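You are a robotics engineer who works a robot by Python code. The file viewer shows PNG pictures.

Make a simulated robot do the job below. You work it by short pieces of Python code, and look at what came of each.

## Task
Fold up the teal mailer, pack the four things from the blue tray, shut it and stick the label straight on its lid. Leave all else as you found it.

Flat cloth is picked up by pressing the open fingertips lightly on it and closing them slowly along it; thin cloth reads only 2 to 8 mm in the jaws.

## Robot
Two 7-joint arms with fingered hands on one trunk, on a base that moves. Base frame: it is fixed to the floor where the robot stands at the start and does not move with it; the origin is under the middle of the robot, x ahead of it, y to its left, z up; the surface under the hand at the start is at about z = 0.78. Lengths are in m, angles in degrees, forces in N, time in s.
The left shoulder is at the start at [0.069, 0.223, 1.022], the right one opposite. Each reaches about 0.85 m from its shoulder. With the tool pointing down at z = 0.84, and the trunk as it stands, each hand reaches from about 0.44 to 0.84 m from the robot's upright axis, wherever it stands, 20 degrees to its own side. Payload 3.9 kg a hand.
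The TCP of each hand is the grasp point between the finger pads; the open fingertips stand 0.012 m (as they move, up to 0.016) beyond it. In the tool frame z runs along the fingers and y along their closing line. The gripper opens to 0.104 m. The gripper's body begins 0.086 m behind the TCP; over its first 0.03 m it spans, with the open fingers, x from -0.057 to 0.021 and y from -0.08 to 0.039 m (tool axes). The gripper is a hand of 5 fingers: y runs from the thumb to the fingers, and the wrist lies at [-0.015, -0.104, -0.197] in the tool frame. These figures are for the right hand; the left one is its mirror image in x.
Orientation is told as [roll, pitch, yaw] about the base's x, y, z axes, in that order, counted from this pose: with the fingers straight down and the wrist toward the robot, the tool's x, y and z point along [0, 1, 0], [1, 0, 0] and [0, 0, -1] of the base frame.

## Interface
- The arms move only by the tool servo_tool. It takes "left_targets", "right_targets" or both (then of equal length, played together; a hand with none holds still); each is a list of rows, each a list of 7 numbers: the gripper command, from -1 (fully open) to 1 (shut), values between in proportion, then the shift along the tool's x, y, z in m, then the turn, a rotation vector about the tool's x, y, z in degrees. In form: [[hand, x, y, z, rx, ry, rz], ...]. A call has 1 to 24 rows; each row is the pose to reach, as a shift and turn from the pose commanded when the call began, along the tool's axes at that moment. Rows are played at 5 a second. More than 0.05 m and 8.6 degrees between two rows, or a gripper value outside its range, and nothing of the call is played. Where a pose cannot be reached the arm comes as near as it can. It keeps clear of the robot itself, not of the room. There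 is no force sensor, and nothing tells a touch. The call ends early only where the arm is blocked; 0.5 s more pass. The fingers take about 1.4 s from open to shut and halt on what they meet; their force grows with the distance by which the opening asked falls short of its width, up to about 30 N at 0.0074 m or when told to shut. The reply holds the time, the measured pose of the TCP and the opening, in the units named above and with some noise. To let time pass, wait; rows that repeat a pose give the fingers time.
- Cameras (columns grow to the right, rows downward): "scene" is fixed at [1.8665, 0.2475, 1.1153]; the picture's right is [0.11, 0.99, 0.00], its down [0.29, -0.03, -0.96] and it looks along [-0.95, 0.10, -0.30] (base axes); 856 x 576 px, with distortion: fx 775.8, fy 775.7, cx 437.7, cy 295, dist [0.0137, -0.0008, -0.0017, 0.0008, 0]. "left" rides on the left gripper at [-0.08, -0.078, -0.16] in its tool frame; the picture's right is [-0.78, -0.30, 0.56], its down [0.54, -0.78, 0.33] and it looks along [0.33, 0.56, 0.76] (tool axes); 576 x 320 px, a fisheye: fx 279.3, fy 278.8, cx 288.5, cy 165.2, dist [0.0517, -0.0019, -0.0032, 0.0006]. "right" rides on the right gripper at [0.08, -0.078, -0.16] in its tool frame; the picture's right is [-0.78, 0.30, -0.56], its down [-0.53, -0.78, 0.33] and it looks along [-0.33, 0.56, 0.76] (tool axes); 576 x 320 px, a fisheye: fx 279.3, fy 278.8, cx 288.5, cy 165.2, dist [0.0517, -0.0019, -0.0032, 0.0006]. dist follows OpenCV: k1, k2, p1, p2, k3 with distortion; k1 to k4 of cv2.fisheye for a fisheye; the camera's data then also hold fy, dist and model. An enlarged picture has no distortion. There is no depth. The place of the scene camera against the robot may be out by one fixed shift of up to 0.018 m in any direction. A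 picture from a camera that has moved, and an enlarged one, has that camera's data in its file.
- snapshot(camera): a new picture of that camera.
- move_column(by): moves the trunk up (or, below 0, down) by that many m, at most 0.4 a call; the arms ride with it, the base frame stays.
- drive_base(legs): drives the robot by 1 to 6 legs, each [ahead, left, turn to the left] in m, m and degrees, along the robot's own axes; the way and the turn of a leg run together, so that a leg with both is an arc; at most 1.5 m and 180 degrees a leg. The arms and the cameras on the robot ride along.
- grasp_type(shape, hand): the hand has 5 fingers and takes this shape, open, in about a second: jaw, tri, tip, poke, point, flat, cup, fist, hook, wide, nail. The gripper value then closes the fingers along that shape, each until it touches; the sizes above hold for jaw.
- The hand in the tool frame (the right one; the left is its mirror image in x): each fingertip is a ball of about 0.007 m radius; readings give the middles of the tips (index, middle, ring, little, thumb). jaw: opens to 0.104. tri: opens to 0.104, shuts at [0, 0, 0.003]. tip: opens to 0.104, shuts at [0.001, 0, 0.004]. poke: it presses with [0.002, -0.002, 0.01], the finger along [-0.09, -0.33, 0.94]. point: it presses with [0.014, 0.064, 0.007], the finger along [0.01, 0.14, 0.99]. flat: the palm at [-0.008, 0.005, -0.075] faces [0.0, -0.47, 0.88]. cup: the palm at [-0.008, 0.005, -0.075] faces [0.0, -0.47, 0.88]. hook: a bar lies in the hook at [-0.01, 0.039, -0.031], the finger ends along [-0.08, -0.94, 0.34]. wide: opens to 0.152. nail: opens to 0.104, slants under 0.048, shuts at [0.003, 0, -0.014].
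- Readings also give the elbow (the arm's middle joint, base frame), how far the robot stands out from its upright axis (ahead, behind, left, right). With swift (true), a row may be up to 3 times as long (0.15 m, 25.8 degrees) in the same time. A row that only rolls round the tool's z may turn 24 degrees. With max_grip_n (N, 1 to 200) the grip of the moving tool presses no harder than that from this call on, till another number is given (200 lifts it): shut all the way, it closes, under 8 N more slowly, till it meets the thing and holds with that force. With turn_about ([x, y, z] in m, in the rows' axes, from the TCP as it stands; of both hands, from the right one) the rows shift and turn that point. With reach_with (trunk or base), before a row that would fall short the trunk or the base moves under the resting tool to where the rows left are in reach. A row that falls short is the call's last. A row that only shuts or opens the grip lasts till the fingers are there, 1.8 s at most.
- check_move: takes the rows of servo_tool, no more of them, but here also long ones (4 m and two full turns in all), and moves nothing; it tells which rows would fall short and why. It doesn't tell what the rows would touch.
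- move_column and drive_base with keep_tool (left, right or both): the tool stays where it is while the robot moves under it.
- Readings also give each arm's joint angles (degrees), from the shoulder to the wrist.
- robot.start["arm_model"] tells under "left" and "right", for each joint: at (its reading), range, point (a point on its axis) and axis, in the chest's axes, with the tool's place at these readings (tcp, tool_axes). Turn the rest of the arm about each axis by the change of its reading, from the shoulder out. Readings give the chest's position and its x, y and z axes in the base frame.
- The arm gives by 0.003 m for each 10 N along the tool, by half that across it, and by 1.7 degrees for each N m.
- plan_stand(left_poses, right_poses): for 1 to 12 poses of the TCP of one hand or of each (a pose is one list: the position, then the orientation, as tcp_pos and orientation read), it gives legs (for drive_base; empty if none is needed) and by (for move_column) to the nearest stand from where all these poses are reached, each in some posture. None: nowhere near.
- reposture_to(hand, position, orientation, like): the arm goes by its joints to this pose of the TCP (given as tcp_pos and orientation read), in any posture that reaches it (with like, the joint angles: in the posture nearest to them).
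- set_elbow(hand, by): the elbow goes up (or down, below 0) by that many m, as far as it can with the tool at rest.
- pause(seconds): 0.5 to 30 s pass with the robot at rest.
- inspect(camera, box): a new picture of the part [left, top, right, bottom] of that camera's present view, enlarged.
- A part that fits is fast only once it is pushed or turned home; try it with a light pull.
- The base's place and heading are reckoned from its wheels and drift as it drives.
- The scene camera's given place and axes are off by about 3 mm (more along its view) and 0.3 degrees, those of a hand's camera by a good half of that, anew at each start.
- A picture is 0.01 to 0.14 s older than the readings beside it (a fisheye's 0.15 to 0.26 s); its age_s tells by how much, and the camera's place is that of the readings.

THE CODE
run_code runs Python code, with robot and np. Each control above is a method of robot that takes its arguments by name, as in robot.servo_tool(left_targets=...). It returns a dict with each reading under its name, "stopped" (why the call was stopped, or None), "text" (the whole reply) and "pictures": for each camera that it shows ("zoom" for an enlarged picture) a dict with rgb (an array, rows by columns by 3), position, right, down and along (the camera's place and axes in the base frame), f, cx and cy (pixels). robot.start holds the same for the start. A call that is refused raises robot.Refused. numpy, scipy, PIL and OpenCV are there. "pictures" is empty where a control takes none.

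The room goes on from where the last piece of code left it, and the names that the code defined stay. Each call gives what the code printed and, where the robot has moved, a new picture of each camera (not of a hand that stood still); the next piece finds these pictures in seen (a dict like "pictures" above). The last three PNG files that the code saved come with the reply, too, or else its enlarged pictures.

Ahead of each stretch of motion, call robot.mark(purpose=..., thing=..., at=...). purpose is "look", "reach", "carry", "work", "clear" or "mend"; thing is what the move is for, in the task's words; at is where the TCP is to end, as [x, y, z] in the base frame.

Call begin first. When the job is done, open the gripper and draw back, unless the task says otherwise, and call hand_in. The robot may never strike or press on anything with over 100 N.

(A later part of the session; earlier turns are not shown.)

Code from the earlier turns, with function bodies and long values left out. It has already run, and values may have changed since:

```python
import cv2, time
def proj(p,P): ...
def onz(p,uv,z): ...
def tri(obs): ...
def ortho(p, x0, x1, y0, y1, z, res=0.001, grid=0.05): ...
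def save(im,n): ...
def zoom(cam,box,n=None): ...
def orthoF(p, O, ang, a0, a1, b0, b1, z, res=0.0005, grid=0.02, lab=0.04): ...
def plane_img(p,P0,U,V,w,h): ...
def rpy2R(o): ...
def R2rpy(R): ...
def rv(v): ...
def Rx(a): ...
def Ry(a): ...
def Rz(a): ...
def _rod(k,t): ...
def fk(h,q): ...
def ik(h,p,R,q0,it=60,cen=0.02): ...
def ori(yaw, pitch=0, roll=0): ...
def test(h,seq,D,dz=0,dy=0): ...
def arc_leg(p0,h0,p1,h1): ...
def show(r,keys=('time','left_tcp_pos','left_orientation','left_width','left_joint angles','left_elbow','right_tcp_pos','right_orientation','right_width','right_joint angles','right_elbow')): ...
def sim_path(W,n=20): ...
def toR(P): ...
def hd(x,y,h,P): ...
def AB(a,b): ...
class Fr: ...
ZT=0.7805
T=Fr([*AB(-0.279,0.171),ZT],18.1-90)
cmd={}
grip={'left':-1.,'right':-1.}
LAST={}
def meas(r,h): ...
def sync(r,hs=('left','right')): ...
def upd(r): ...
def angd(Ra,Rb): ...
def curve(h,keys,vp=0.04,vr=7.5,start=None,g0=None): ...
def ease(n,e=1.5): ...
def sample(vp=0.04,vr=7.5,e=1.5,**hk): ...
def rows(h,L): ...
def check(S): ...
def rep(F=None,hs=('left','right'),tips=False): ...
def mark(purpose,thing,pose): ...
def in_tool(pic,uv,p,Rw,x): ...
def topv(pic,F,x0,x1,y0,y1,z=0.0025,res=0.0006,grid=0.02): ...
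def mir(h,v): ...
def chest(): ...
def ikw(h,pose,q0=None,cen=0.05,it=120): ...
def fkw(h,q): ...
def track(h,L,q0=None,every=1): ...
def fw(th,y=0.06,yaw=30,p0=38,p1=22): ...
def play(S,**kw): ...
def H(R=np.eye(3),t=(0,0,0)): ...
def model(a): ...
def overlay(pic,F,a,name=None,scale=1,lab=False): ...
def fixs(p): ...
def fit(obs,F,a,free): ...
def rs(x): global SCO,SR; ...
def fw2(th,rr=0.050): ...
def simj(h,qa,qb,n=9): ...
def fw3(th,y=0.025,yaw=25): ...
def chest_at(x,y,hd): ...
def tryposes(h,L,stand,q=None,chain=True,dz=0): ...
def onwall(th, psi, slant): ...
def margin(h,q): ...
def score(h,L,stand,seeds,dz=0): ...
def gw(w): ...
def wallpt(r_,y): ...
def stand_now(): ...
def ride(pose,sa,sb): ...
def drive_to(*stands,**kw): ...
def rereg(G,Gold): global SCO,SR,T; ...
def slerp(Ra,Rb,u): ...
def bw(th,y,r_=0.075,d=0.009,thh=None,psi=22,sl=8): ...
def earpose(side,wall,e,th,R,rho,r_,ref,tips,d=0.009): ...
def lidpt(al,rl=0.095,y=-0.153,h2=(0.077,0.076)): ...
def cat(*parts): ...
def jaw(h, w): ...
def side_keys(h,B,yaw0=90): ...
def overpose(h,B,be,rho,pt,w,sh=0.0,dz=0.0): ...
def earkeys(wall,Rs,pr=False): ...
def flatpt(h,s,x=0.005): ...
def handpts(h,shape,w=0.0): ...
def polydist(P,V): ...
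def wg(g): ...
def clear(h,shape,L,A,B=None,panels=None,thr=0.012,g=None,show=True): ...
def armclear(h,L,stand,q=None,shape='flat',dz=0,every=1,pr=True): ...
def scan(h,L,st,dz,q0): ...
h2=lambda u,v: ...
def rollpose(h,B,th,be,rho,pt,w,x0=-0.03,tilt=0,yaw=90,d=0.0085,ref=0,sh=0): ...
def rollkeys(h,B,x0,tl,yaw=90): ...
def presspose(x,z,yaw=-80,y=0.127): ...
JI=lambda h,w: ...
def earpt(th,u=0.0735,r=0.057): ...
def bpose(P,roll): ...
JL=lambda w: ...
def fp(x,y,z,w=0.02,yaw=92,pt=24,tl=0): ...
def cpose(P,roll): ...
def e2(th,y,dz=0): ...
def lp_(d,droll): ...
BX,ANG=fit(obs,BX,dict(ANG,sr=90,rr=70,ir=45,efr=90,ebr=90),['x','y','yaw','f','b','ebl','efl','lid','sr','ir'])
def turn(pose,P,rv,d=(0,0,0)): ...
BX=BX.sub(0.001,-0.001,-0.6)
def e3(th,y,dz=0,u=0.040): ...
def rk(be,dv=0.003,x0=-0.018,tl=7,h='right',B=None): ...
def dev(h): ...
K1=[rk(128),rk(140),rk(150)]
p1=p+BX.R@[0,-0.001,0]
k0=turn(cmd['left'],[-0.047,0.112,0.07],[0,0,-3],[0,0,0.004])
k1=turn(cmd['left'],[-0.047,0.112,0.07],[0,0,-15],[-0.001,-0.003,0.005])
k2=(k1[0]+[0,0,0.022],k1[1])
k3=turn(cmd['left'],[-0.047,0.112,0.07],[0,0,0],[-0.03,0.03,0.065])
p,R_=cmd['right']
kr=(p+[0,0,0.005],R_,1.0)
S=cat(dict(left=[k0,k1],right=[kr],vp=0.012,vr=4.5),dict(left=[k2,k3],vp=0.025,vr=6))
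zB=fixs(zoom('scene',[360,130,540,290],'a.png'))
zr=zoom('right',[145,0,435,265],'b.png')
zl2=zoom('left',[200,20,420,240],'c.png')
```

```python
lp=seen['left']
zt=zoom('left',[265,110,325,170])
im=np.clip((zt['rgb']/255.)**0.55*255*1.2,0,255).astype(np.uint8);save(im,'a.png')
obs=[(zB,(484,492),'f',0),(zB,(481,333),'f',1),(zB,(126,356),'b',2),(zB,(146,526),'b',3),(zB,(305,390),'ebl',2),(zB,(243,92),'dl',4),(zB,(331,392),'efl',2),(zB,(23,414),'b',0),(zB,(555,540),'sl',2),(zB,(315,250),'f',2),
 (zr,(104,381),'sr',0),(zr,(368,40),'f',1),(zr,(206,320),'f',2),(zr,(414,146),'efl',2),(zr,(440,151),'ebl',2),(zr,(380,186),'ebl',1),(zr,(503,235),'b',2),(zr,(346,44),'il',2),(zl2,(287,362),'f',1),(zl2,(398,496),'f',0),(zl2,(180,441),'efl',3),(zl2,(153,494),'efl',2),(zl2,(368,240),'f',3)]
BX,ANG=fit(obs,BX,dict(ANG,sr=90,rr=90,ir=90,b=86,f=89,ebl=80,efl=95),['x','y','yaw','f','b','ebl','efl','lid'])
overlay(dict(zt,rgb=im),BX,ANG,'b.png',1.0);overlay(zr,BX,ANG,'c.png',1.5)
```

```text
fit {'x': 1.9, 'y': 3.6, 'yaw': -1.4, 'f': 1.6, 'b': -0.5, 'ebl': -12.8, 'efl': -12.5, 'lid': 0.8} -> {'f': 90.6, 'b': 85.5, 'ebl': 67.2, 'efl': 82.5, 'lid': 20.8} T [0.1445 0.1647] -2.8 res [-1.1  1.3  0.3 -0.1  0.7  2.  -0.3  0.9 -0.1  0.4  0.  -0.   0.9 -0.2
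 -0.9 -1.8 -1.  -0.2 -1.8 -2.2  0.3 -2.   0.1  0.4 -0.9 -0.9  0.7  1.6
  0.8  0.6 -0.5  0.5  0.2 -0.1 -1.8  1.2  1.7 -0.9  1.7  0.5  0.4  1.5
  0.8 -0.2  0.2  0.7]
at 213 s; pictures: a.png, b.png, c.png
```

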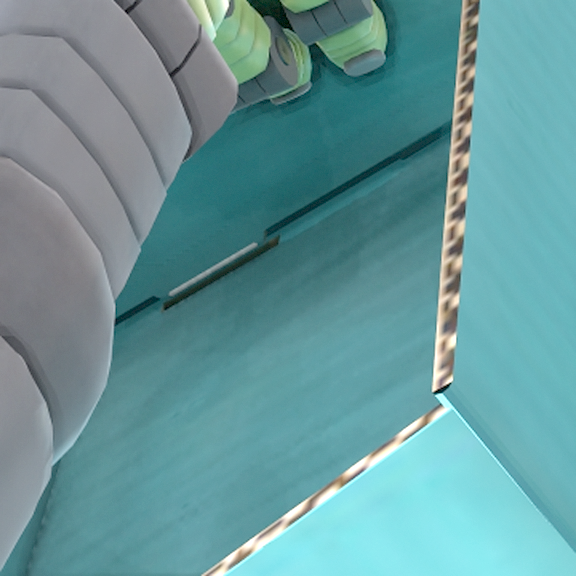

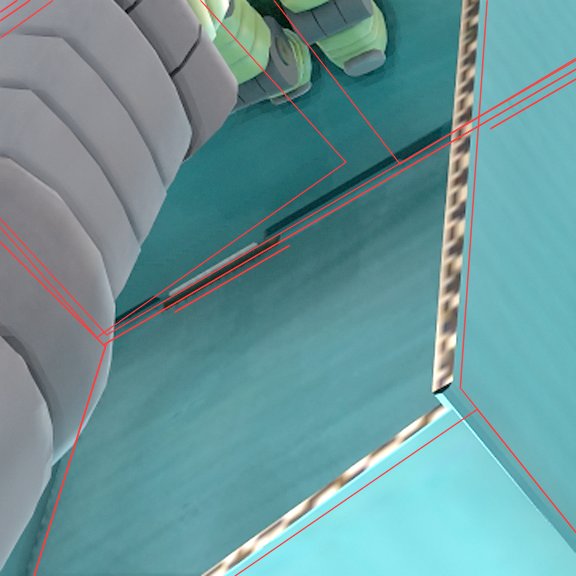

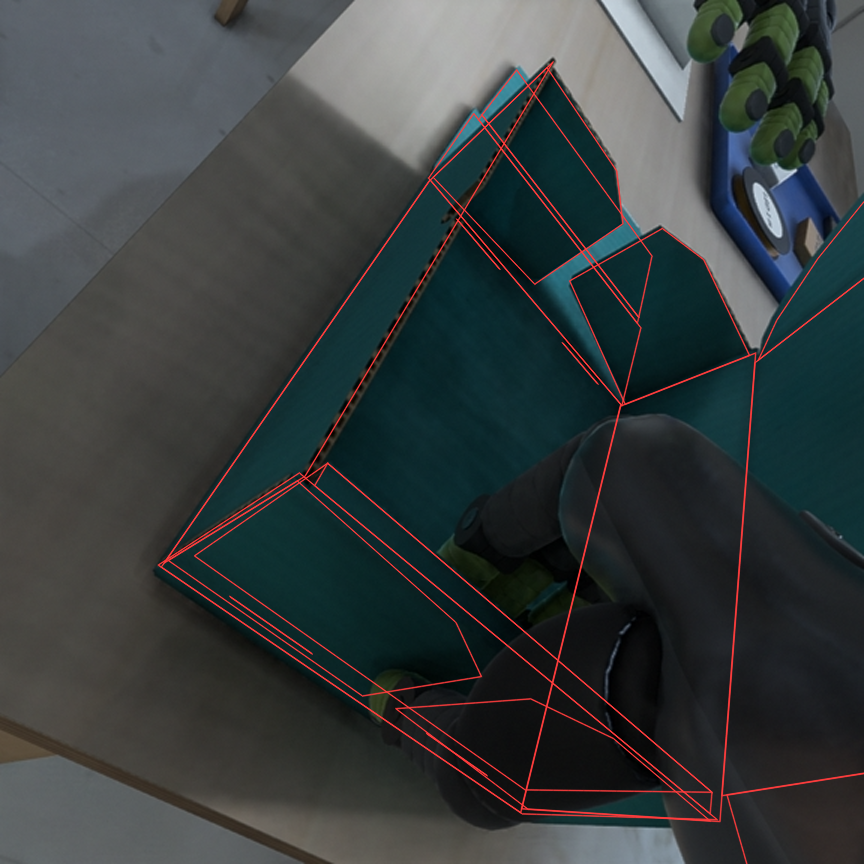

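```python
def jp(y,z,w,yaw=0,x=-0.001,pt=0): return (*BX.pose([x,y,z],ori(yaw,pt),[0,0,0.003]),gw(w))
La=[jp(0.175,0.085,0.07,-55,-0.03,16),jp(0.175,0.075,0.045,-18,-0.008,4),jp(0.166,0.042,0.04,0)]
Lf=[jp(0.13,0.04,0.036),jp(0.10,0.04,0.04),jp(0.079,0.04,0.066),jp(0.068,0.04,0.094)]
g0=grip['left'];grip['left']=-1.0
S=cat(dict(left=La,vp=0.035),dict(left=Lf,vp=0.018));check(S)
clear('left','jaw',S['left'],ANG,thr=0.008)
armclear('left',S['left'],stand_now(),shape='jaw',every=3)
PR,rr_,_=handpts('right','jaw',0.01);PR=cmd['right'][0]+PR@cmd['right'][1].T
print('hands',[round(1000*(np.linalg.norm((k[0]+handpts('left','jaw',wg(k[2]))[0]@k[1].T)[:,None]-PR[None],axis=2)-handpts('left','jaw',0)[1][:,None]-rr_[None]).min()) for k in S['left']])
print(clear('left','jaw',[(*cmd['left'],-1)],ANG,thr=0.02,show=False))
```

```text
check(22 rows): every row is in reach
  13 ['ebl-fing 2']
  14 ['ebl-fing -7']
  15 ['efl-thumb -8', 'ebl-fing -9']
  16 ['efl-thumb 3', 'ebl-fing -10']
  17 ['ebl-fing -9']
  18 ['ebl-fing -2']
  19 ['ebl-fing 3']
  20 ['ebl-fing 6']
  21 ['ebl-fing 7']
  0 [ 16.  51. -13. 105. 108. -67. -61.] err 0.000 m 39 elb [-0.18  0.63  0.15] wr [0.09 0.51 0.2 ] sign 98 table 126
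  3 [ 16.  58. -15. 118.  86. -54. -29.] err 0.000 m 26 elb [-0.19  0.66  0.18] wr [0.06 0.49 0.24] sign 145 table 175
  6 [ 21.  56. -20. 124.  58. -60.   7.] err 0.000 m 19 elb [-0.17  0.65  0.18] wr [0.04 0.45 0.26] sign 177 table 183
  9 [ 29.  48. -27. 126.  38. -79.  31.] err 0.000 m 17 elb [-0.14  0.61  0.15] wr [0.04 0.39 0.27] sign 176 table 167
  12 [ 31.  40. -34. 122.  24. -90.  47.] err 0.000 m 21 elb [-0.12  0.57  0.13] wr [0.05 0.35 0.24] sign 165 table 131
  15 [ 34.  35. -40. 121.  20. -93.  50.] err 0.000 m 21 elb [-0.1   0.55  0.12] wr [0.05 0.31 0.24] sign 157 table 114
  18 [ 38.  29. -45. 119.  17. -97.  54.] err 0.000 m 18 elb [-0.08  0.51  0.12] wr [0.04 0.27 0.24] sign 158 table 98
  21 [ 40.  27. -48. 118.  16. -97.  56.] err 0.000 m 17 elb [-0.07  0.51  0.12] wr [0.04 0.25 0.24] sign 158 table 100
hands [181, 188, 196, 203, 208, 211, 213, 215, 217, 220, 210, 186, 176, 169, 154, 140, 126, 114, 105, 99, 95, 94]
[['f-fing 19', 'efl-fing 11']]
at 213 s; pictures: scene
```

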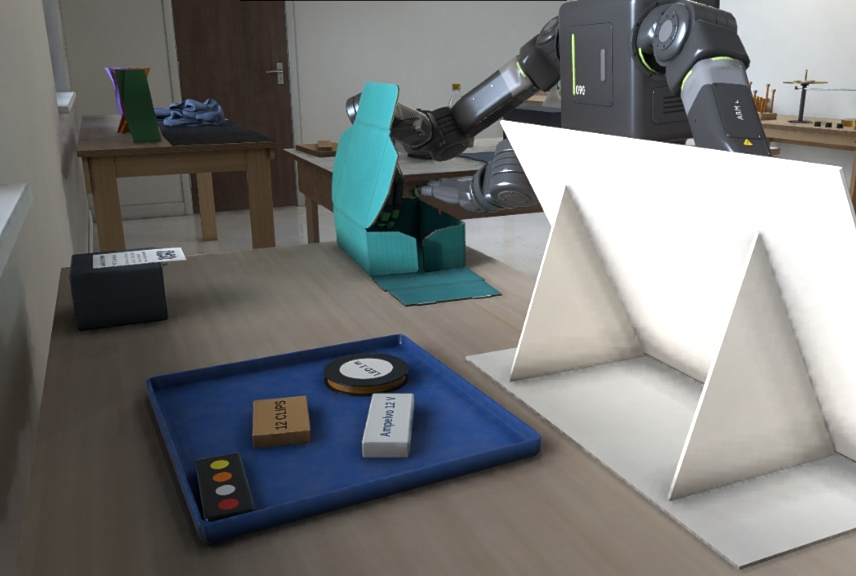

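```python
mark('reach','teal mailer: left ears',La[-1])
r=upd(robot.grasp_type(shape='jaw',hand='left'));grip['left']=-1.0
n1=len(sample(left=La,vp=0.035)['left'])
play({'left':S['left'][:n1]})
mark('work','teal mailer: crease both left ears further in',Lf[-1])
play({'left':S['left'][n1:]});rep(BX,tips=True)
zB=fixs(zoom('scene',[360,130,540,290],'a.png'));zr=zoom('right',[245,0,435,190],'b.png')
```

```text
left t 220.2 tcp [-3.2 68.5 42.9] dev mm [-2.2  0.5 -0.1] deg 0.2 w 0.0932 q [  35   23  -42  119   12 -100   50] elb [-0.09  0.49  0.1 ]
   tips [[50.5, 63.1, 38.8], [54.1, 79.5, 39.8], [51.4, 96.0, 43.2], [49.8, 111.2, 59.7], [-59.5, 69.2, 41.5]]
right t 220.2 tcp [ -13.5 -118.4   38.9] dev mm [-1.9 -2.3  2.6] deg 0.4 w 0.0098 q [ 50  32 -49  98  78 -76 -49] elb [-0.12 -0.24  0.16]
   tips [[-18.3, -109.2, 35.3], [-3.3, -108.5, 38.9], [13.3, -108.5, 43.3], [27.5, -106.5, 57.1], [-12.1, -127.4, 38.0]]
at 221 s; pictures: scene, left, a.png, b.png
```

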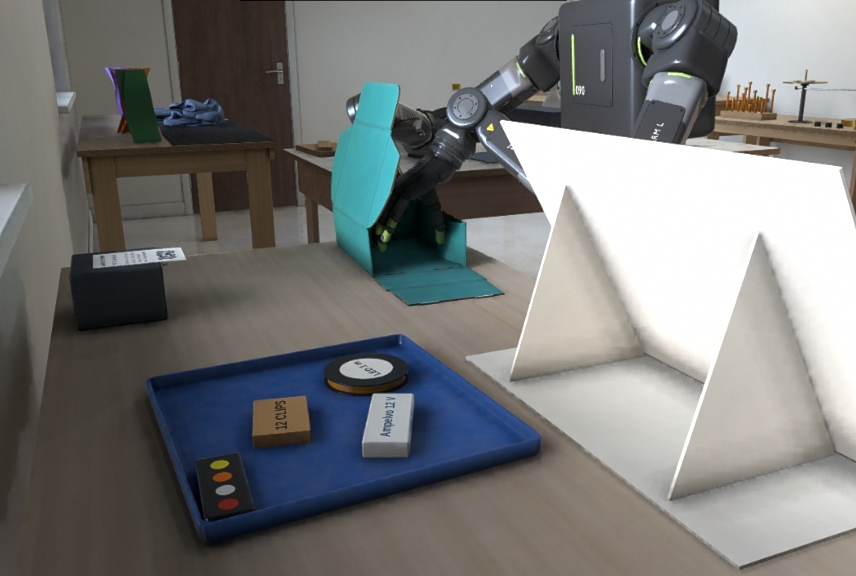

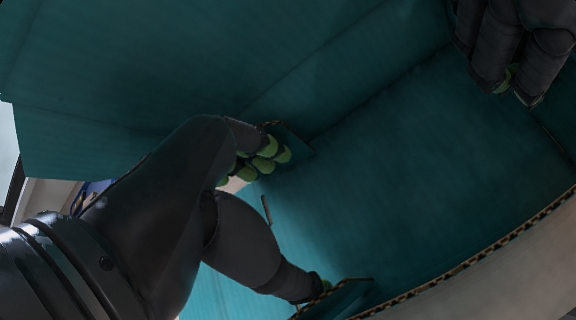

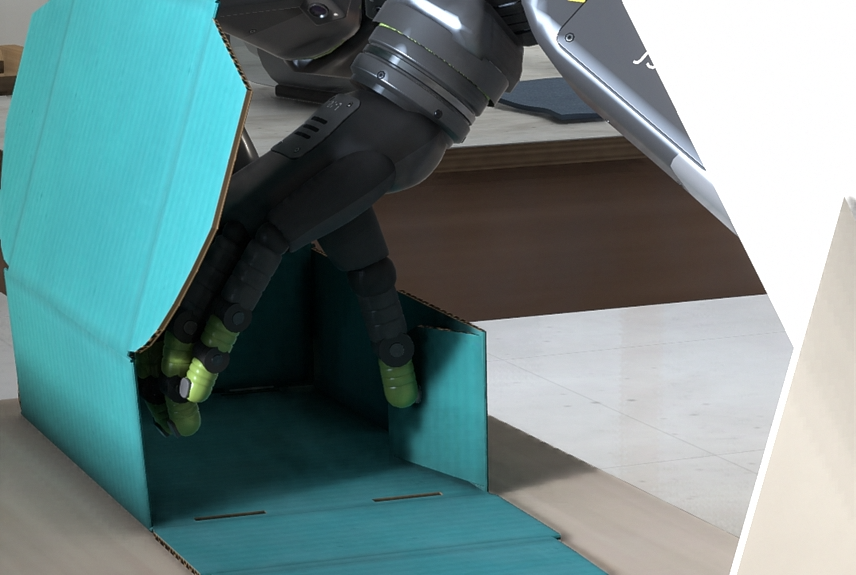

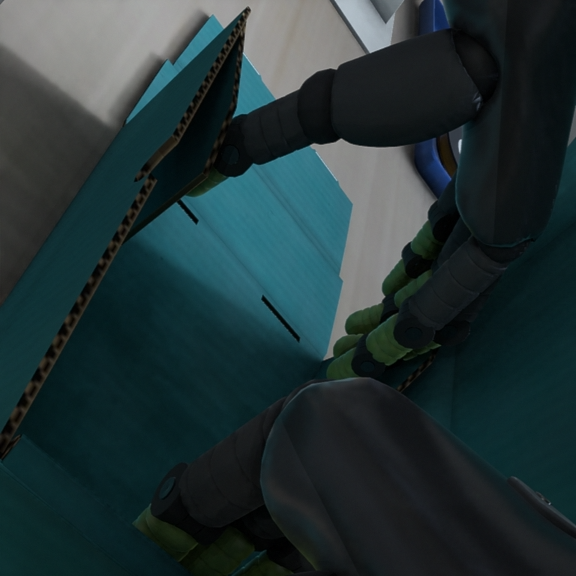

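```python
lp=seen['left']
zt=fixs(zoom('scene',[398,225,433,248]));im=np.clip((zt['rgb']/255.)**0.5*255*1.3,0,255).astype(np.uint8);save(im,'a.png')
obs=[(zB,(488,492),'f',0),(zB,(485,332),'f',1),(zB,(131,355),'b',2),(zB,(152,527),'b',3),(zB,(250,92),'dl',4),(zB,(23,414),'b',0),(zB,(560,538),'sl',2),(zB,(194,519),'slotlb',1),(zB,(266,513),'slotlb',0),(zB,(373,500),'slotlf',1),(zB,(442,494),'slotlf',0),
 (zr,(248,9),'f',1),(zr,(263,297),'slotlb',0),(zr,(299,341),'slotlb',1),(zr,(198,223),'slotlf',1),(zr,(213,15),'il',2),(zr,(352,206),'il',1),(zr,(5,455),'f',2),(lp,(263,197),'slotlb',1),(lp,(271,225),'slotlb',0)]
BX,ANG=fit(obs,BX,ANG,['x','y','yaw','f','b','lid']);rep(BX,('right',),tips=True)
def under_keys(B,yaw0):
    def P(v,z,pt,w,yaw,x=-0.035): return (*B.pose([x,v,z],ori(-yaw,pt),jaw('left',w)[0]),gw(w))
    K={'out':P(0.30,-0.028,66,0.09,yaw0,-0.06),'under':P(0.252,-0.030,66,0.09,yaw0),'up':[]}
    for th in (5,20,35,50,65,80,92):
        t=np.radians(th);rr=0.131;d=0.009
        K['up'].append(P(0.1185+rr*np.cos(t)+d*np.sin(t),0.00125+rr*np.sin(t)-d*np.cos(t),np.interp(th,[0,92],[66,30]),0.09,np.interp(th,[0,70],[yaw0,90]),np.interp(th,[0,60],[-0.035,-0.015])))
    return K
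pp=BX.l(cmd['right'][0])
def rotB(a,d=(0,0,0)):
    o=BX.w(pp)+Rz(a)@(BX.o-BX.w(pp))+T.R@np.array(d,float);return Fr(o,BX.yaw+a)
for a,d,y0 in ((25,(0,0,0),90),(25,(-0.01,0.0,0),70),(18,(-0.045,0.0,0),70),(28,(0,0,0),80)):
    B=rotB(a,d);K=under_keys(B,y0)
    print(a,d,y0,'centre',T.l(B.o).round(3),'flap',T.l(B.w(model(ANG)['il'][1:3])).round(3).tolist(),'tips',T.l(K['under'][0]+handpts('left','jaw',0.09)[0][[0,14,28,42]]@K['under'][1].T).round(3)[:,0])
    armclear('left',[jp(0.17,0.06,0.05),K['out'],K['under']]+K['up'][1::2]+[rk(b,h='left',B=B) for b in (90,172)],stand_now(),shape='jaw')
    kr=(B.w(pp),B.R@BX.R.T@cmd['right'][1]);print('  R',ikw('right',kr)[0].round(0),ikw('right',kr)[1].round(3))
```

```text
fit {'x': -1.9, 'y': -1.1, 'yaw': 1.0, 'f': -0.3, 'b': -1.6, 'lid': 1.6} -> {'f': 90.3, 'b': 83.9, 'lid': 22.4} T [0.1425 0.1637] -1.7 res [-0.2  0.4  1.6 -0.5  0.5  2.5  1.   0.1 -0.   0.  -1.  -1.7  0.8 -0.5
  1.9  0.8  0.6  0.3  1.6  1.1  0.2  0.7  0.6  1.5 -0.4  2.7 -0.2  1.7
 -0.6  2.1 -1.1  1.7  0.4  2.2 -0.1  0.4 -1.7  0.6 -0.6  1.4]
right t 220.2 tcp [ -13.7 -117.1   38.9] dev mm [-2.  -2.3  2.6] deg 0.4 w 0.0098 q [ 50  32 -49  98  78 -76 -49] elb [-0.12 -0.24  0.16]
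   tips [[-18.3, -107.8, 35.3], [-3.3, -107.3, 38.9], [13.3, -107.6, 43.3], [27.5, -105.9, 57.1], [-12.4, -126.1, 38.0]]
25 (0, 0, 0) 90 centre [0.093 0.159 0.   ] flap [[0.053, 0.44, 0.001], [-0.083, 0.382, 0.001]] tips [-0.055 -0.039 -0.025 -0.017]
  0 [ 30.  38. -30. 124.  24. -94.  45.] err 0.000 m 19 elb [-0.12  0.57  0.12] wr [0.04 0.35 0.26] sign 166 table 137
  1 [-28.  50. -16.  77.  -7.  84.  32.] err 0.000 m 30 elb [-0.35  0.64  0.16] wr [-0.17  0.64 -0.09] sign 170 table 999
  2 [-21.  47. -19.  78.  -9.  78.  35.] err 0.000 m 36 elb [-0.33  0.63  0.14] wr [-0.13  0.61 -0.09] sign 156 table 999
  3 [-37.  61.  -8. 101.  -2.  61.  36.] err 0.000 m 29 elb [-0.33  0.68  0.22] wr [-0.13  0.61  0.01] sign 134 table 999
  4 [-62.  74.  20. 121.   2.  40.  42.] err 0.000 m 4 elb [-0.31  0.71  0.3 ] wr [-0.1   0.58  0.12] sign 158 table 999
  5 [-62.  80.  33. 135. -24.  18.  80.] err 0.000 m 3 elb [-0.27  0.71  0.32] wr [-0.07  0.52  0.21] sign 199 table 999
  6 [-62. 124.  34. 136. -11. -19.  88.] err 0.000 m 3 elb [-0.06  0.63  0.41] wr [-0.02  0.39  0.24] sign 224 table 197
  7 [-57. 145.  25. 133.   6. -25.  87.] err 0.000 m 2 elb [-0.01  0.54  0.47] wr [-0.01  0.35  0.23] sign 239 table 191
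  R [ 57.  28. -53.  85.  90. -86. -76.] 0.0
25 (-0.01, 0.0, 0) 70 centre [0.083 0.159 0.   ] flap [[0.043, 0.44, 0.001], [-0.093, 0.382, 0.001]] tips [-0.062 -0.049 -0.039 -0.038]
  0 [ 30.  38. -30. 124.  24. -94.  45.] err 0.000 m 19 elb [-0.12  0.57  0.12] wr [0.04 0.35 0.26] sign 166 table 137
  1 [-42.  27.   8.  86. -18.  76.  36.] err 0.000 m 23 elb [-0.45  0.56  0.14] wr [-0.26  0.59 -0.09] sign 215 table 999
  2 [-37.  26.   4.  88. -20.  69.  37.] err 0.000 m 29 elb [-0.43  0.55  0.12] wr [-0.22  0.56 -0.09] sign 209 table 999
  3 [-48.  37.  11. 109. -21.  55.  47.] err 0.000 m 18 elb [-0.44  0.6   0.18] wr [-0.19  0.58  0.01] sign 191 table 999
  4 [-56.  55.  21. 125. -24.  38.  63.] err 0.000 m 10 elb [-0.39  0.67  0.24] wr [-0.14  0.57  0.12] sign 189 table 999
  5 [-62.  77.  32. 136. -31.  19.  85.] err 0.000 m 4 elb [-0.29  0.71  0.31] wr [-0.08  0.52  0.21] sign 206 table 999
  6 [-59. 126.  29. 138. -20. -21.  97.] err 0.000 m 6 elb [-0.06  0.62  0.43] wr [-0.03  0.39  0.24] sign 230 table 197
  7 [-57. 145.  25. 135.   5. -27.  89.] err 0.000 m 2 elb [-0.01  0.54  0.47] wr [-0.02  0.35  0.23] sign 241 table 191
  R [ 56.  29. -53.  88.  90. -86. -74.] 0.0
18 (-0.045, 0.0, 0) 70 centre [0.061 0.163 0.   ] flap [[0.056, 0.447, 0.001], [-0.086, 0.405, 0.001]] tips [-0.057 -0.043 -0.031 -0.028]
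  0 [ 30.  38. -30. 124.  24. -94.  45.] err 0.000 m 19 elb [-0.12  0.57  0.12] wr [0.04 0.35 0.26] sign 166 table 137
  1 [-38.  39.   0.  80. -11.  81.  34.] err 0.000 m 28 elb [-0.41  0.6   0.15] wr [-0.22  0.64 -0.09] sign 181 table 999
  2 [-33.  37.  -3.  83. -13.  73.  35.] err 0.000 m 33 elb [-0.39  0.59  0.13] wr [-0.19  0.6  -0.09] sign 178 table 999
  3 [-45.  50.   6. 103. -11.  60.  43.] err 0.000 m 21 elb [-0.39  0.65  0.2 ] wr [-0.16  0.61  0.01] sign 156 table 999
  4 [-57.  65.  22. 119. -14.  45.  56.] err 0.000 m 8 elb [-0.35  0.69  0.27] wr [-0.11  0.6   0.12] sign 156 table 999
  5 [-61.  79.  34. 131. -28.  30.  82.] err 0.000 m 5 elb [-0.28  0.71  0.32] wr [-0.06  0.54  0.21] sign 178 table 999
  6 [-57. 123.  27. 136. -27. -11.  98.] err 0.000 m 7 elb [-0.08  0.64  0.43] wr [-0.02  0.4   0.24] sign 227 table 197
  7 [-55. 145.  20. 135.  -5. -20.  92.] err 0.000 m 2 elb [-0.01  0.54  0.48] wr [-0.02  0.36  0.23] sign 245 table 191
  R [ 51.  34. -52. 100.  86. -81. -63.] 0.0
28 (0, 0, 0) 80 centre [0.087 0.157 0.   ] flap [[0.032, 0.436, 0.001], [-0.101, 0.37, 0.001]] tips [-0.07  -0.056 -0.044 -0.041]
  0 [ 30.  38. -30. 124.  24. -94.  45.] err 0.000 m 19 elb [-0.12  0.57  0.12] wr [0.04 0.35 0.26] sign 166 table 137
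  1 [-41.  34.   2.  85. -15.  78.  34.] err 0.000 m 24 elb [-0.43  0.59  0.15] wr [-0.24  0.6  -0.09] sign 216 table 999
  2 [-35.  33.  -2.  87. -17.  71.  36.] err 0.000 m 31 elb [-0.41  0.58  0.13] wr [-0.2   0.57 -0.09] sign 206 table 999
  3 [-47.  43.   7. 108. -16.  55.  43.] err 0.000 m 18 elb [-0.42  0.63  0.19] wr [-0.18  0.58  0.01] sign 189 table 999
  4 [-58.  58.  20. 127. -18.  35.  56.] err 0.000 m 7 elb [-0.39  0.68  0.26] wr [-0.14  0.56  0.12] sign 196 table 999
  5 [-63.  77.  31. 139. -32.  13.  85.] err 0.000 m 2 elb [-0.29  0.71  0.31] wr [-0.1   0.51  0.21] sign 222 table 999
  6 [-60. 128.  30. 139. -17. -26.  96.] err 0.000 m 4 elb [-0.05  0.62  0.43] wr [-0.04  0.38  0.24] sign 231 table 197
  7 [-59. 145.  27. 136.   9. -31.  88.] err 0.000 m 2 elb [-0.    0.54  0.46] wr [-0.03  0.34  0.23] sign 238 table 191
  R [ 58.  27. -54.  84.  91. -87. -79.] 0.0
at 221 s; pictures: a.png
```

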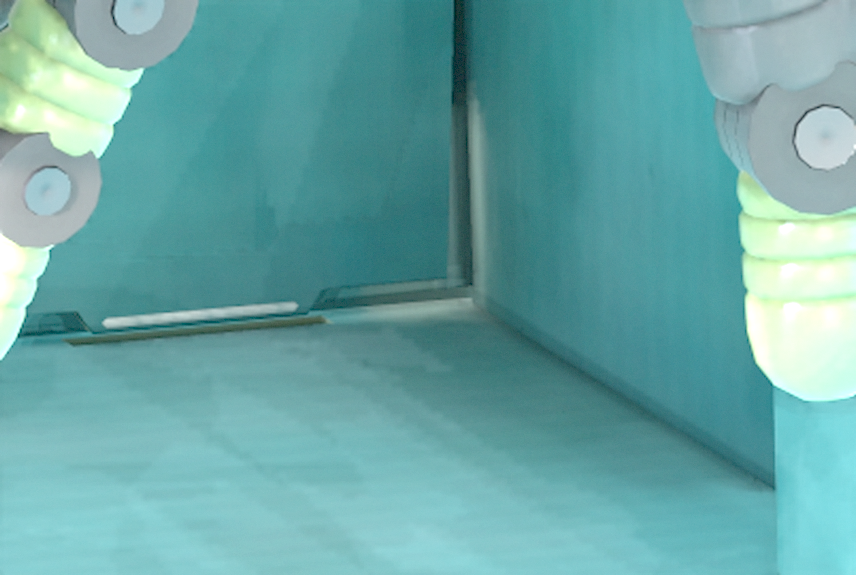

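```python
tp=BX.l(meas(LAST,'right')[0]+np.array(LAST['right_fingertips'])@meas(LAST,'right')[1].T);yc=(tp[:3,1].mean()+tp[4,1])/2;print('wall centre by pinch',yc)
def tpz(z,x=-0.061,y=-0.1135,yaw=-35,pt=38,w=0.03): return (*BX.pose([x,y,z],ori(yaw,pt),jaw('left',w)[0]),gw(w))
Lb=[jp(0.079,0.041,0.066),jp(0.10,0.044,0.04),jp(0.124,0.055,0.036),jp(0.122,0.095,0.034,-3,-0.008,3)]
Lt=[tpz(0.125,-0.035,0.02,-20,20),tpz(0.115,-0.06,-0.09,-33,35),tpz(0.097)]
S=cat(dict(left=Lb,vp=0.022),dict(left=Lt,vp=0.035));check(S)
clear('left','jaw',S['left'][6:]+[tpz(0.085)],ANG,thr=0.008)
armclear('left',S['left']+[tpz(0.085)],stand_now(),shape='jaw',every=3)
def handgap(a,b,sa='jaw',sb='jaw'):
    Pa,ra,na=handpts('left',sa,wg(a[2]) if len(a)>2 else 0);Pb,rb,nb=handpts('right',sb,wg(b[2]) if len(b)>2 else 0)
    D=np.linalg.norm((a[0]+Pa@a[1].T)[:,None]-(b[0]+Pb@b[1].T)[None],axis=2)-ra[:,None]-rb[None];i,j=np.unravel_index(D.argmin(),D.shape);return round(D.min()*1000),na[i],nb[j]
print([handgap(k,(*meas(LAST,'right'),gw(0.01))) for k in S['left'][-5:]+[tpz(0.085)]])
```

```text
wall centre by pinch -0.11683181359836137
check(17 rows): every row is in reach
  0 ['efl-thumb 4']
  11 ['f-fing 7', 'efr-fing 5', 'sr-fing 0', 'rr-fing -1', 'ir-fing -1']
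  0 [ 35.  24. -42. 118.  12. -99.  50.] err 0.000 m 16 elb [-0.09  0.49  0.1 ] wr [0.04 0.25 0.24] sign 174 table 100
  3 [ 35.  28. -41. 121.  15. -98.  51.] err 0.000 m 17 elb [-0.1   0.51  0.11] wr [0.04 0.28 0.24] sign 164 table 106
  6 [ 37.  34. -38. 127.  22. -99.  50.] err 0.000 m 16 elb [-0.09  0.54  0.13] wr [0.03 0.31 0.28] sign 154 table 133
  9 [ 39.  34. -43. 135.  18. -98.  52.] err 0.000 m 9 elb [-0.09  0.54  0.13] wr [-0.02  0.29  0.29] sign 152 table 169
  12 [ 37.  28. -57. 139.  -0. -87.  51.] err 0.000 m 4 elb [-0.09  0.51  0.11] wr [-0.08  0.25  0.26] sign 164 table 999
  15 [ 32.  22. -69. 130. -20. -67.  53.] err 0.000 m 13 elb [-0.11  0.48  0.08] wr [-0.1   0.2   0.19] sign 189 table 999
  17 [ 29.  22. -70. 126. -25. -61.  55.] err 0.000 m 17 elb [-0.12  0.48  0.07] wr [-0.1   0.19  0.17] sign 195 table 999
[(62, 'fing', 'fing'), (35, 'fing', 'fing'), (17, 'fing', 'fing'), (5, 'fing', 'fing'), (3, 'fing', 'fing'), (5, 'fing', 'fing')]
at 221 s; pictures: scene
```

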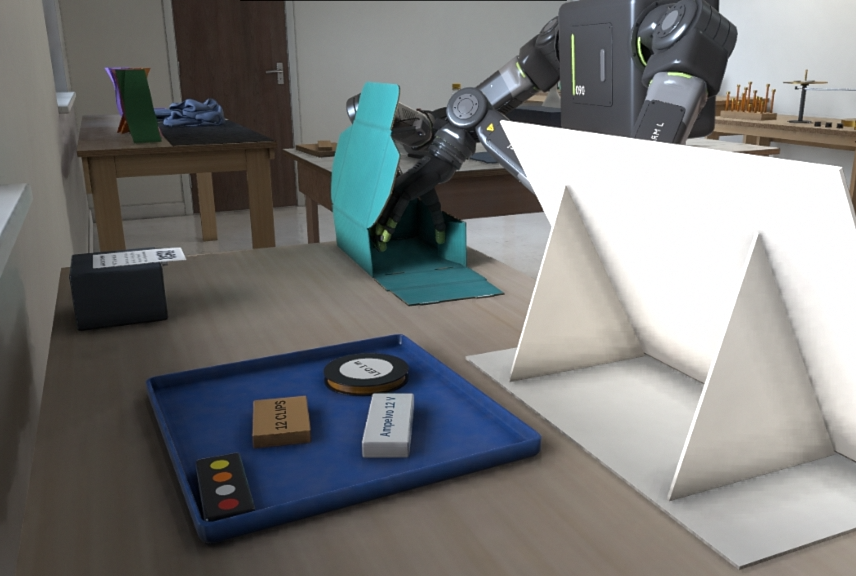

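```python
def tpz(z,x=-0.063,y=-0.1145,yaw=-26,pt=37,w=0.03): return (*BX.pose([x,y,z],ori(yaw,pt),jaw('left',w)[0]),gw(w))
Lb=[jp(0.079,0.041,0.066),jp(0.10,0.044,0.04),jp(0.124,0.055,0.036),jp(0.12,0.09,0.034,-4,0.002,3)]
Lt=[tpz(0.105,0.0,0.02,-22,18),tpz(0.108,-0.052,-0.085,-26,33),tpz(0.097)]
S=cat(dict(left=Lb,vp=0.022),dict(left=Lt,vp=0.035));check(S)
res=clear('left','jaw',S['left'][6:],ANG,thr=0.008)
q,_=armclear('left',S['left'],stand_now(),shape='jaw',every=3)
g=[handgap(k,(*meas(LAST,'right'),gw(0.01)))[0] for k in S['left'][-6:]+[tpz(0.085)]];print(g)
assert min(g)>3
mark('reach','teal mailer: top of the right wall',Lt[-1])
play(S);rep(BX,tips=True)
zB=fixs(zoom('scene',[360,130,540,290],'a.png'));zr=zoom('right',[165,95,325,255],'b.png');zl=zoom('left',[220,100,400,280],'c.png')
```

```text
check(17 rows): every row is in reach
  0 ['efl-thumb 1', 'ebl-fing 4']
  7 ['f-thumb 6']
  8 ['f-thumb 4']
  0 [ 36.  24. -42. 118.  12. -99.  50.] err 0.000 m 16 elb [-0.09  0.49  0.1 ] wr [0.04 0.25 0.24] sign 174 table 100
  3 [ 35.  28. -41. 120.  15. -98.  51.] err 0.000 m 16 elb [-0.09  0.51  0.11] wr [0.04 0.28 0.24] sign 165 table 106
  6 [ 37.  34. -38. 125.  22. -97.  49.] err 0.000 m 17 elb [-0.09  0.54  0.13] wr [0.04 0.31 0.27] sign 154 table 132
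  9 [ 39.  33. -43. 129.  19. -92.  48.] err 0.000 m 14 elb [-0.08  0.54  0.13] wr [0.01 0.29 0.28] sign 152 table 132
  12 [ 36.  27. -55. 133.   1. -82.  48.] err 0.000 m 11 elb [-0.09  0.5   0.1 ] wr [-0.05  0.24  0.24] sign 169 table 201
  15 [ 29.  16. -68. 128. -27. -75.  53.] err 0.000 m 15 elb [-0.13  0.44  0.06] wr [-0.11  0.17  0.19] sign 218 table 999
  16 [ 27.  14. -70. 126. -31. -73.  54.] err 0.000 m 18 elb [-0.13  0.43  0.06] wr [-0.12  0.16  0.18] sign 228 table 999
[72, 46, 20, 5, 6, 7, 9]
left t 225.4 tcp [ -84.5 -113.4   85.5] dev mm [ 1.3  2.2 -1.5] deg 0.3 w 0.0312 q [ 23  13 -67 126 -32 -71  50] elb [-0.15  0.43  0.05]
   tips [[-69.0, -127.4, 94.9], [-61.5, -112.6, 95.5], [-55.8, -97.2, 99.2], [-53.6, -81.0, 110.9], [-99.4, -106.9, 69.3]]
right t 225.4 tcp [ -13.6 -116.7   38.2] dev mm [-1.9 -1.8  1.9] deg 0.3 w 0.0103 q [ 50  32 -49  98  78 -76 -49] elb [-0.12 -0.24  0.16]
   tips [[-18.9, -107.3, 35.8], [-4.2, -107.7, 38.3], [13.2, -107.9, 42.3], [27.3, -107.4, 56.1], [-12.4, -125.7, 37.3]]
at 225 s; pictures: scene, left, a.png, b.png, c.png
```

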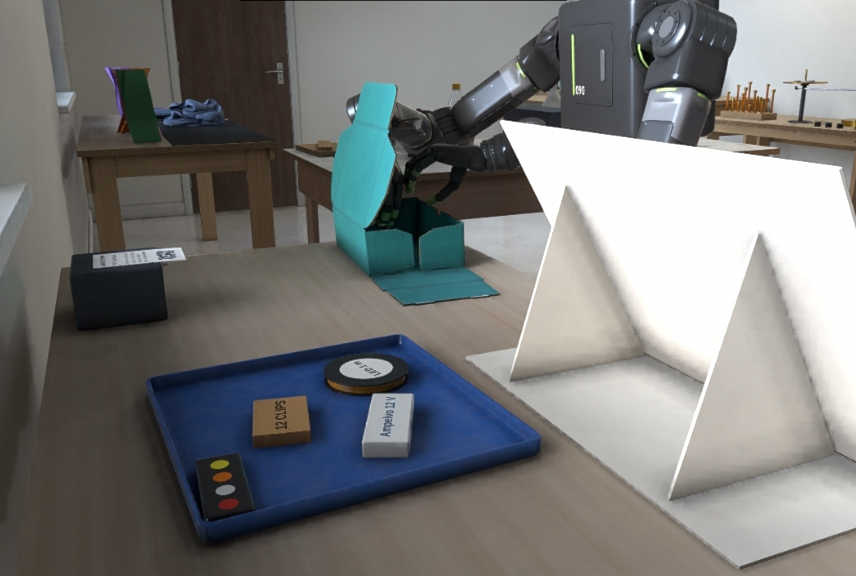

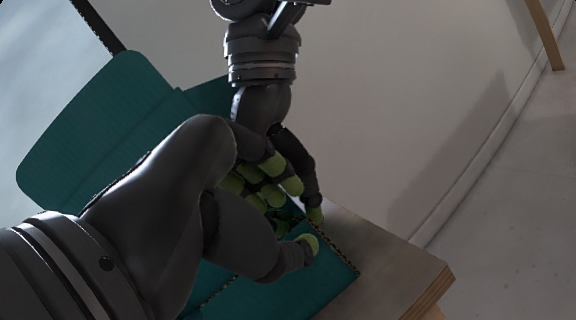

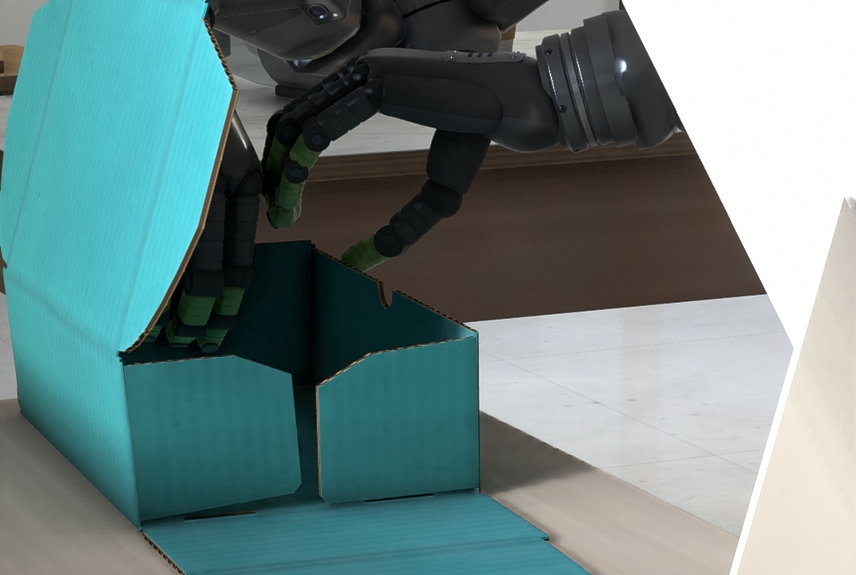

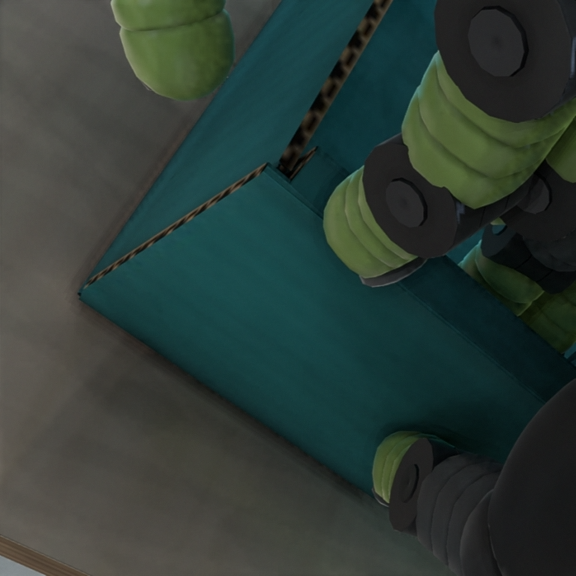

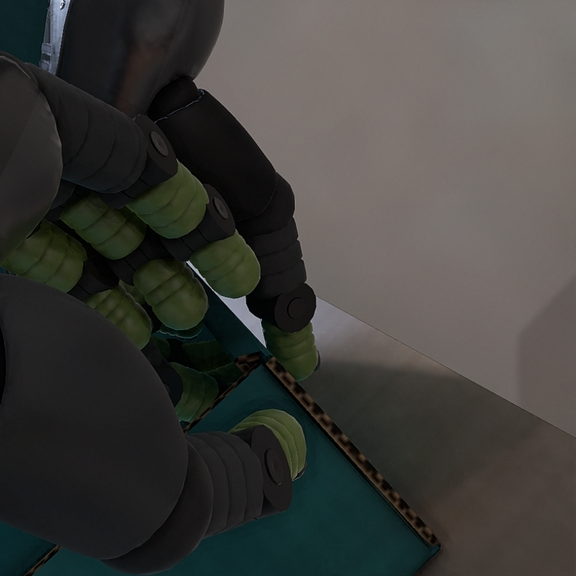

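```python
for nm,ob in (('outer top corner',[(zr,(267,165)),(zl,(268,360))]),('inner hinge corner',[(zr,(317,149)),(zB,(309,241))]),('front wall top',[(zr,(284,172)),(zl,(260,358))])):
    P=tri(ob);P=P[0] if isinstance(P,tuple) else P;print(nm,(BX.l(P)*1000).round(1))
im=overlay(zl,BX,ANG,None,1.5);pm,Rm=meas(LAST,'left');tp=pm+np.array(LAST['left_fingertips'])@Rm.T
for t in tp:
    u=(proj(zl,t[None])[0]*1.5).astype(int);cv2.circle(im,tuple(int(x) for x in u),4,(255,255,0),-1)
    u=(proj(zl,(t*[1,1,0]+[0,0,ZT+0.081])[None])[0]*1.5).astype(int);cv2.circle(im,tuple(int(x) for x in u),4,(255,0,255),-1)
save(im,'a.png');overlay(zr,BX,ANG,'b.png',1.5)
zt=fixs(zoom('scene',[412,175,442,220]));save(np.clip((zt['rgb']/255.)**0.5*255*1.3,0,255).astype(np.uint8),'c.png')
```

```text
outer top corner [ -82.6 -120.4   77.5]
inner hinge corner [ -76.9 -113.    79.1]
front wall top [ -79.9 -119.5   77.8]
at 225 s; pictures: a.png, b.png, c.png
```

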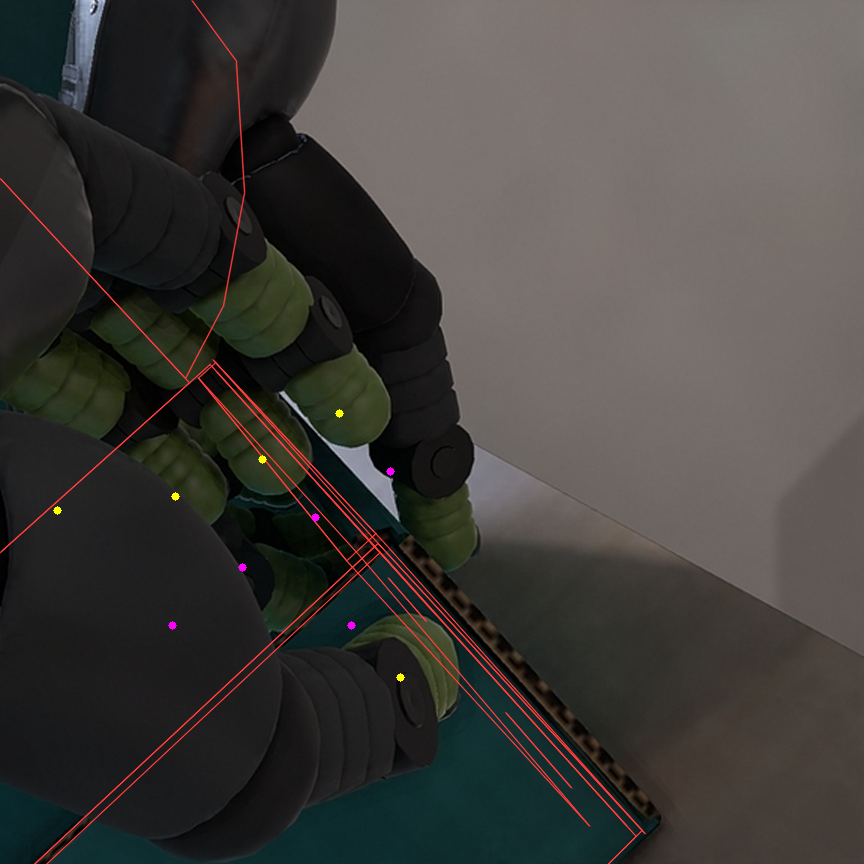

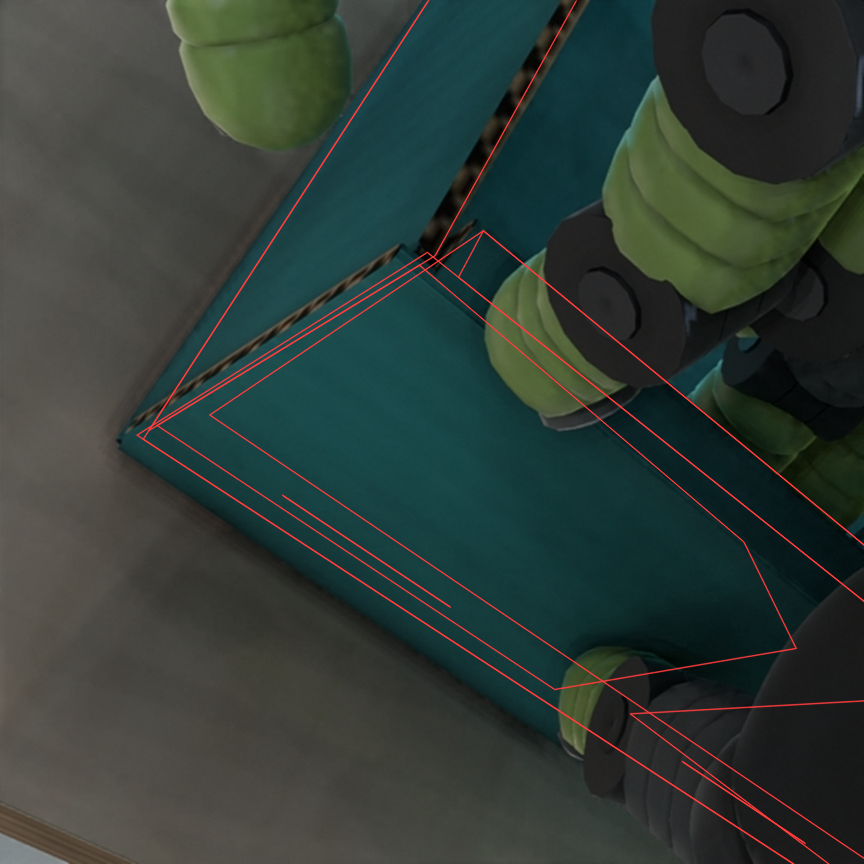

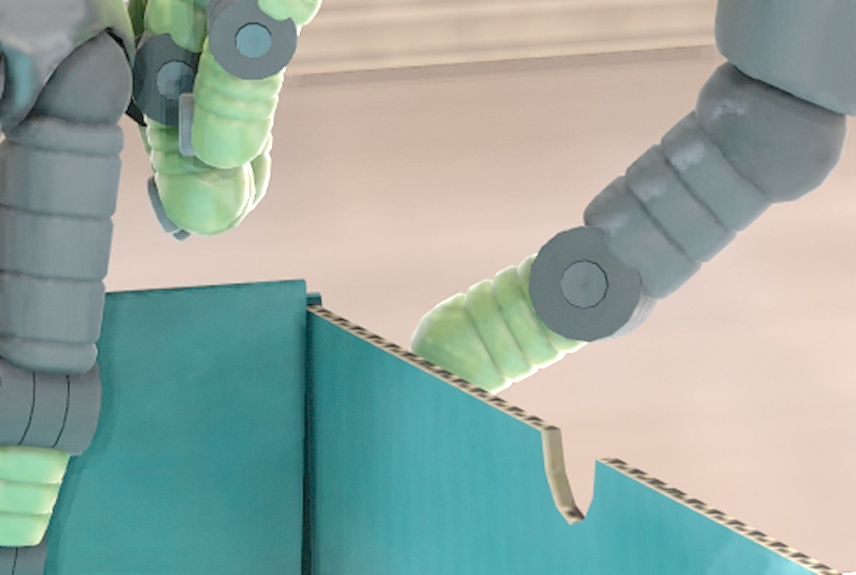

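```python
BX=BX.sub(-0.001,-0.001,-0.8)
k1=tpz(0.091,-0.06,-0.1165,-26,43);k2=tpz(0.0815,-0.06,-0.1165,-26,43)
p,R_=cmd['right']
S=cat(dict(left=[k1],right=[(p,R_,1.0)],vp=0.008),dict(left=[k2],right=[(p+[0,0,-0.001],R_,1.0)],vp=0.004))
mark('work','teal mailer: press the right wall\'s top down',k2)
play(S,max_grip_n=6);rep(BX,tips=True)
zt=fixs(zoom('scene',[412,175,442,220]));save(np.clip((zt['rgb']/255.)**0.5*255*1.3,0,255).astype(np.uint8),'a.png')
zt=fixs(zoom('scene',[405,222,440,250]));save(np.clip((zt['rgb']/255.)**0.5*255*1.3,0,255).astype(np.uint8),'b.png');zl=zoom('left',[220,100,400,280],'c.png')
```

```text
left t 227.1 tcp [ -82.6 -117.    73.1] dev mm [-0.9  1.1  3.7] deg 0.8 w 0.0318 q [ 20  16 -68 123 -43 -62  58] elb [-0.17  0.45  0.04]
   tips [[-68.3, -130.5, 84.8], [-59.2, -116.5, 86.4], [-55.6, -100.0, 89.0], [-54.6, -83.2, 100.1], [-95.7, -111.4, 55.0]]
right t 227.1 tcp [ -11.  -117.7   37.2] dev mm [-1.9 -3.7  1.9] deg 0.2 w 0.0122 q [ 50  32 -49  98  77 -76 -49] elb [-0.12 -0.24  0.16]
   tips [[-17.4, -108.1, 33.5], [-0.4, -107.1, 36.6], [16.0, -106.1, 40.8], [29.3, -106.4, 53.3], [-8.9, -128.7, 35.4]]
at 227 s; pictures: scene, left, a.png, b.png, c.png
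```

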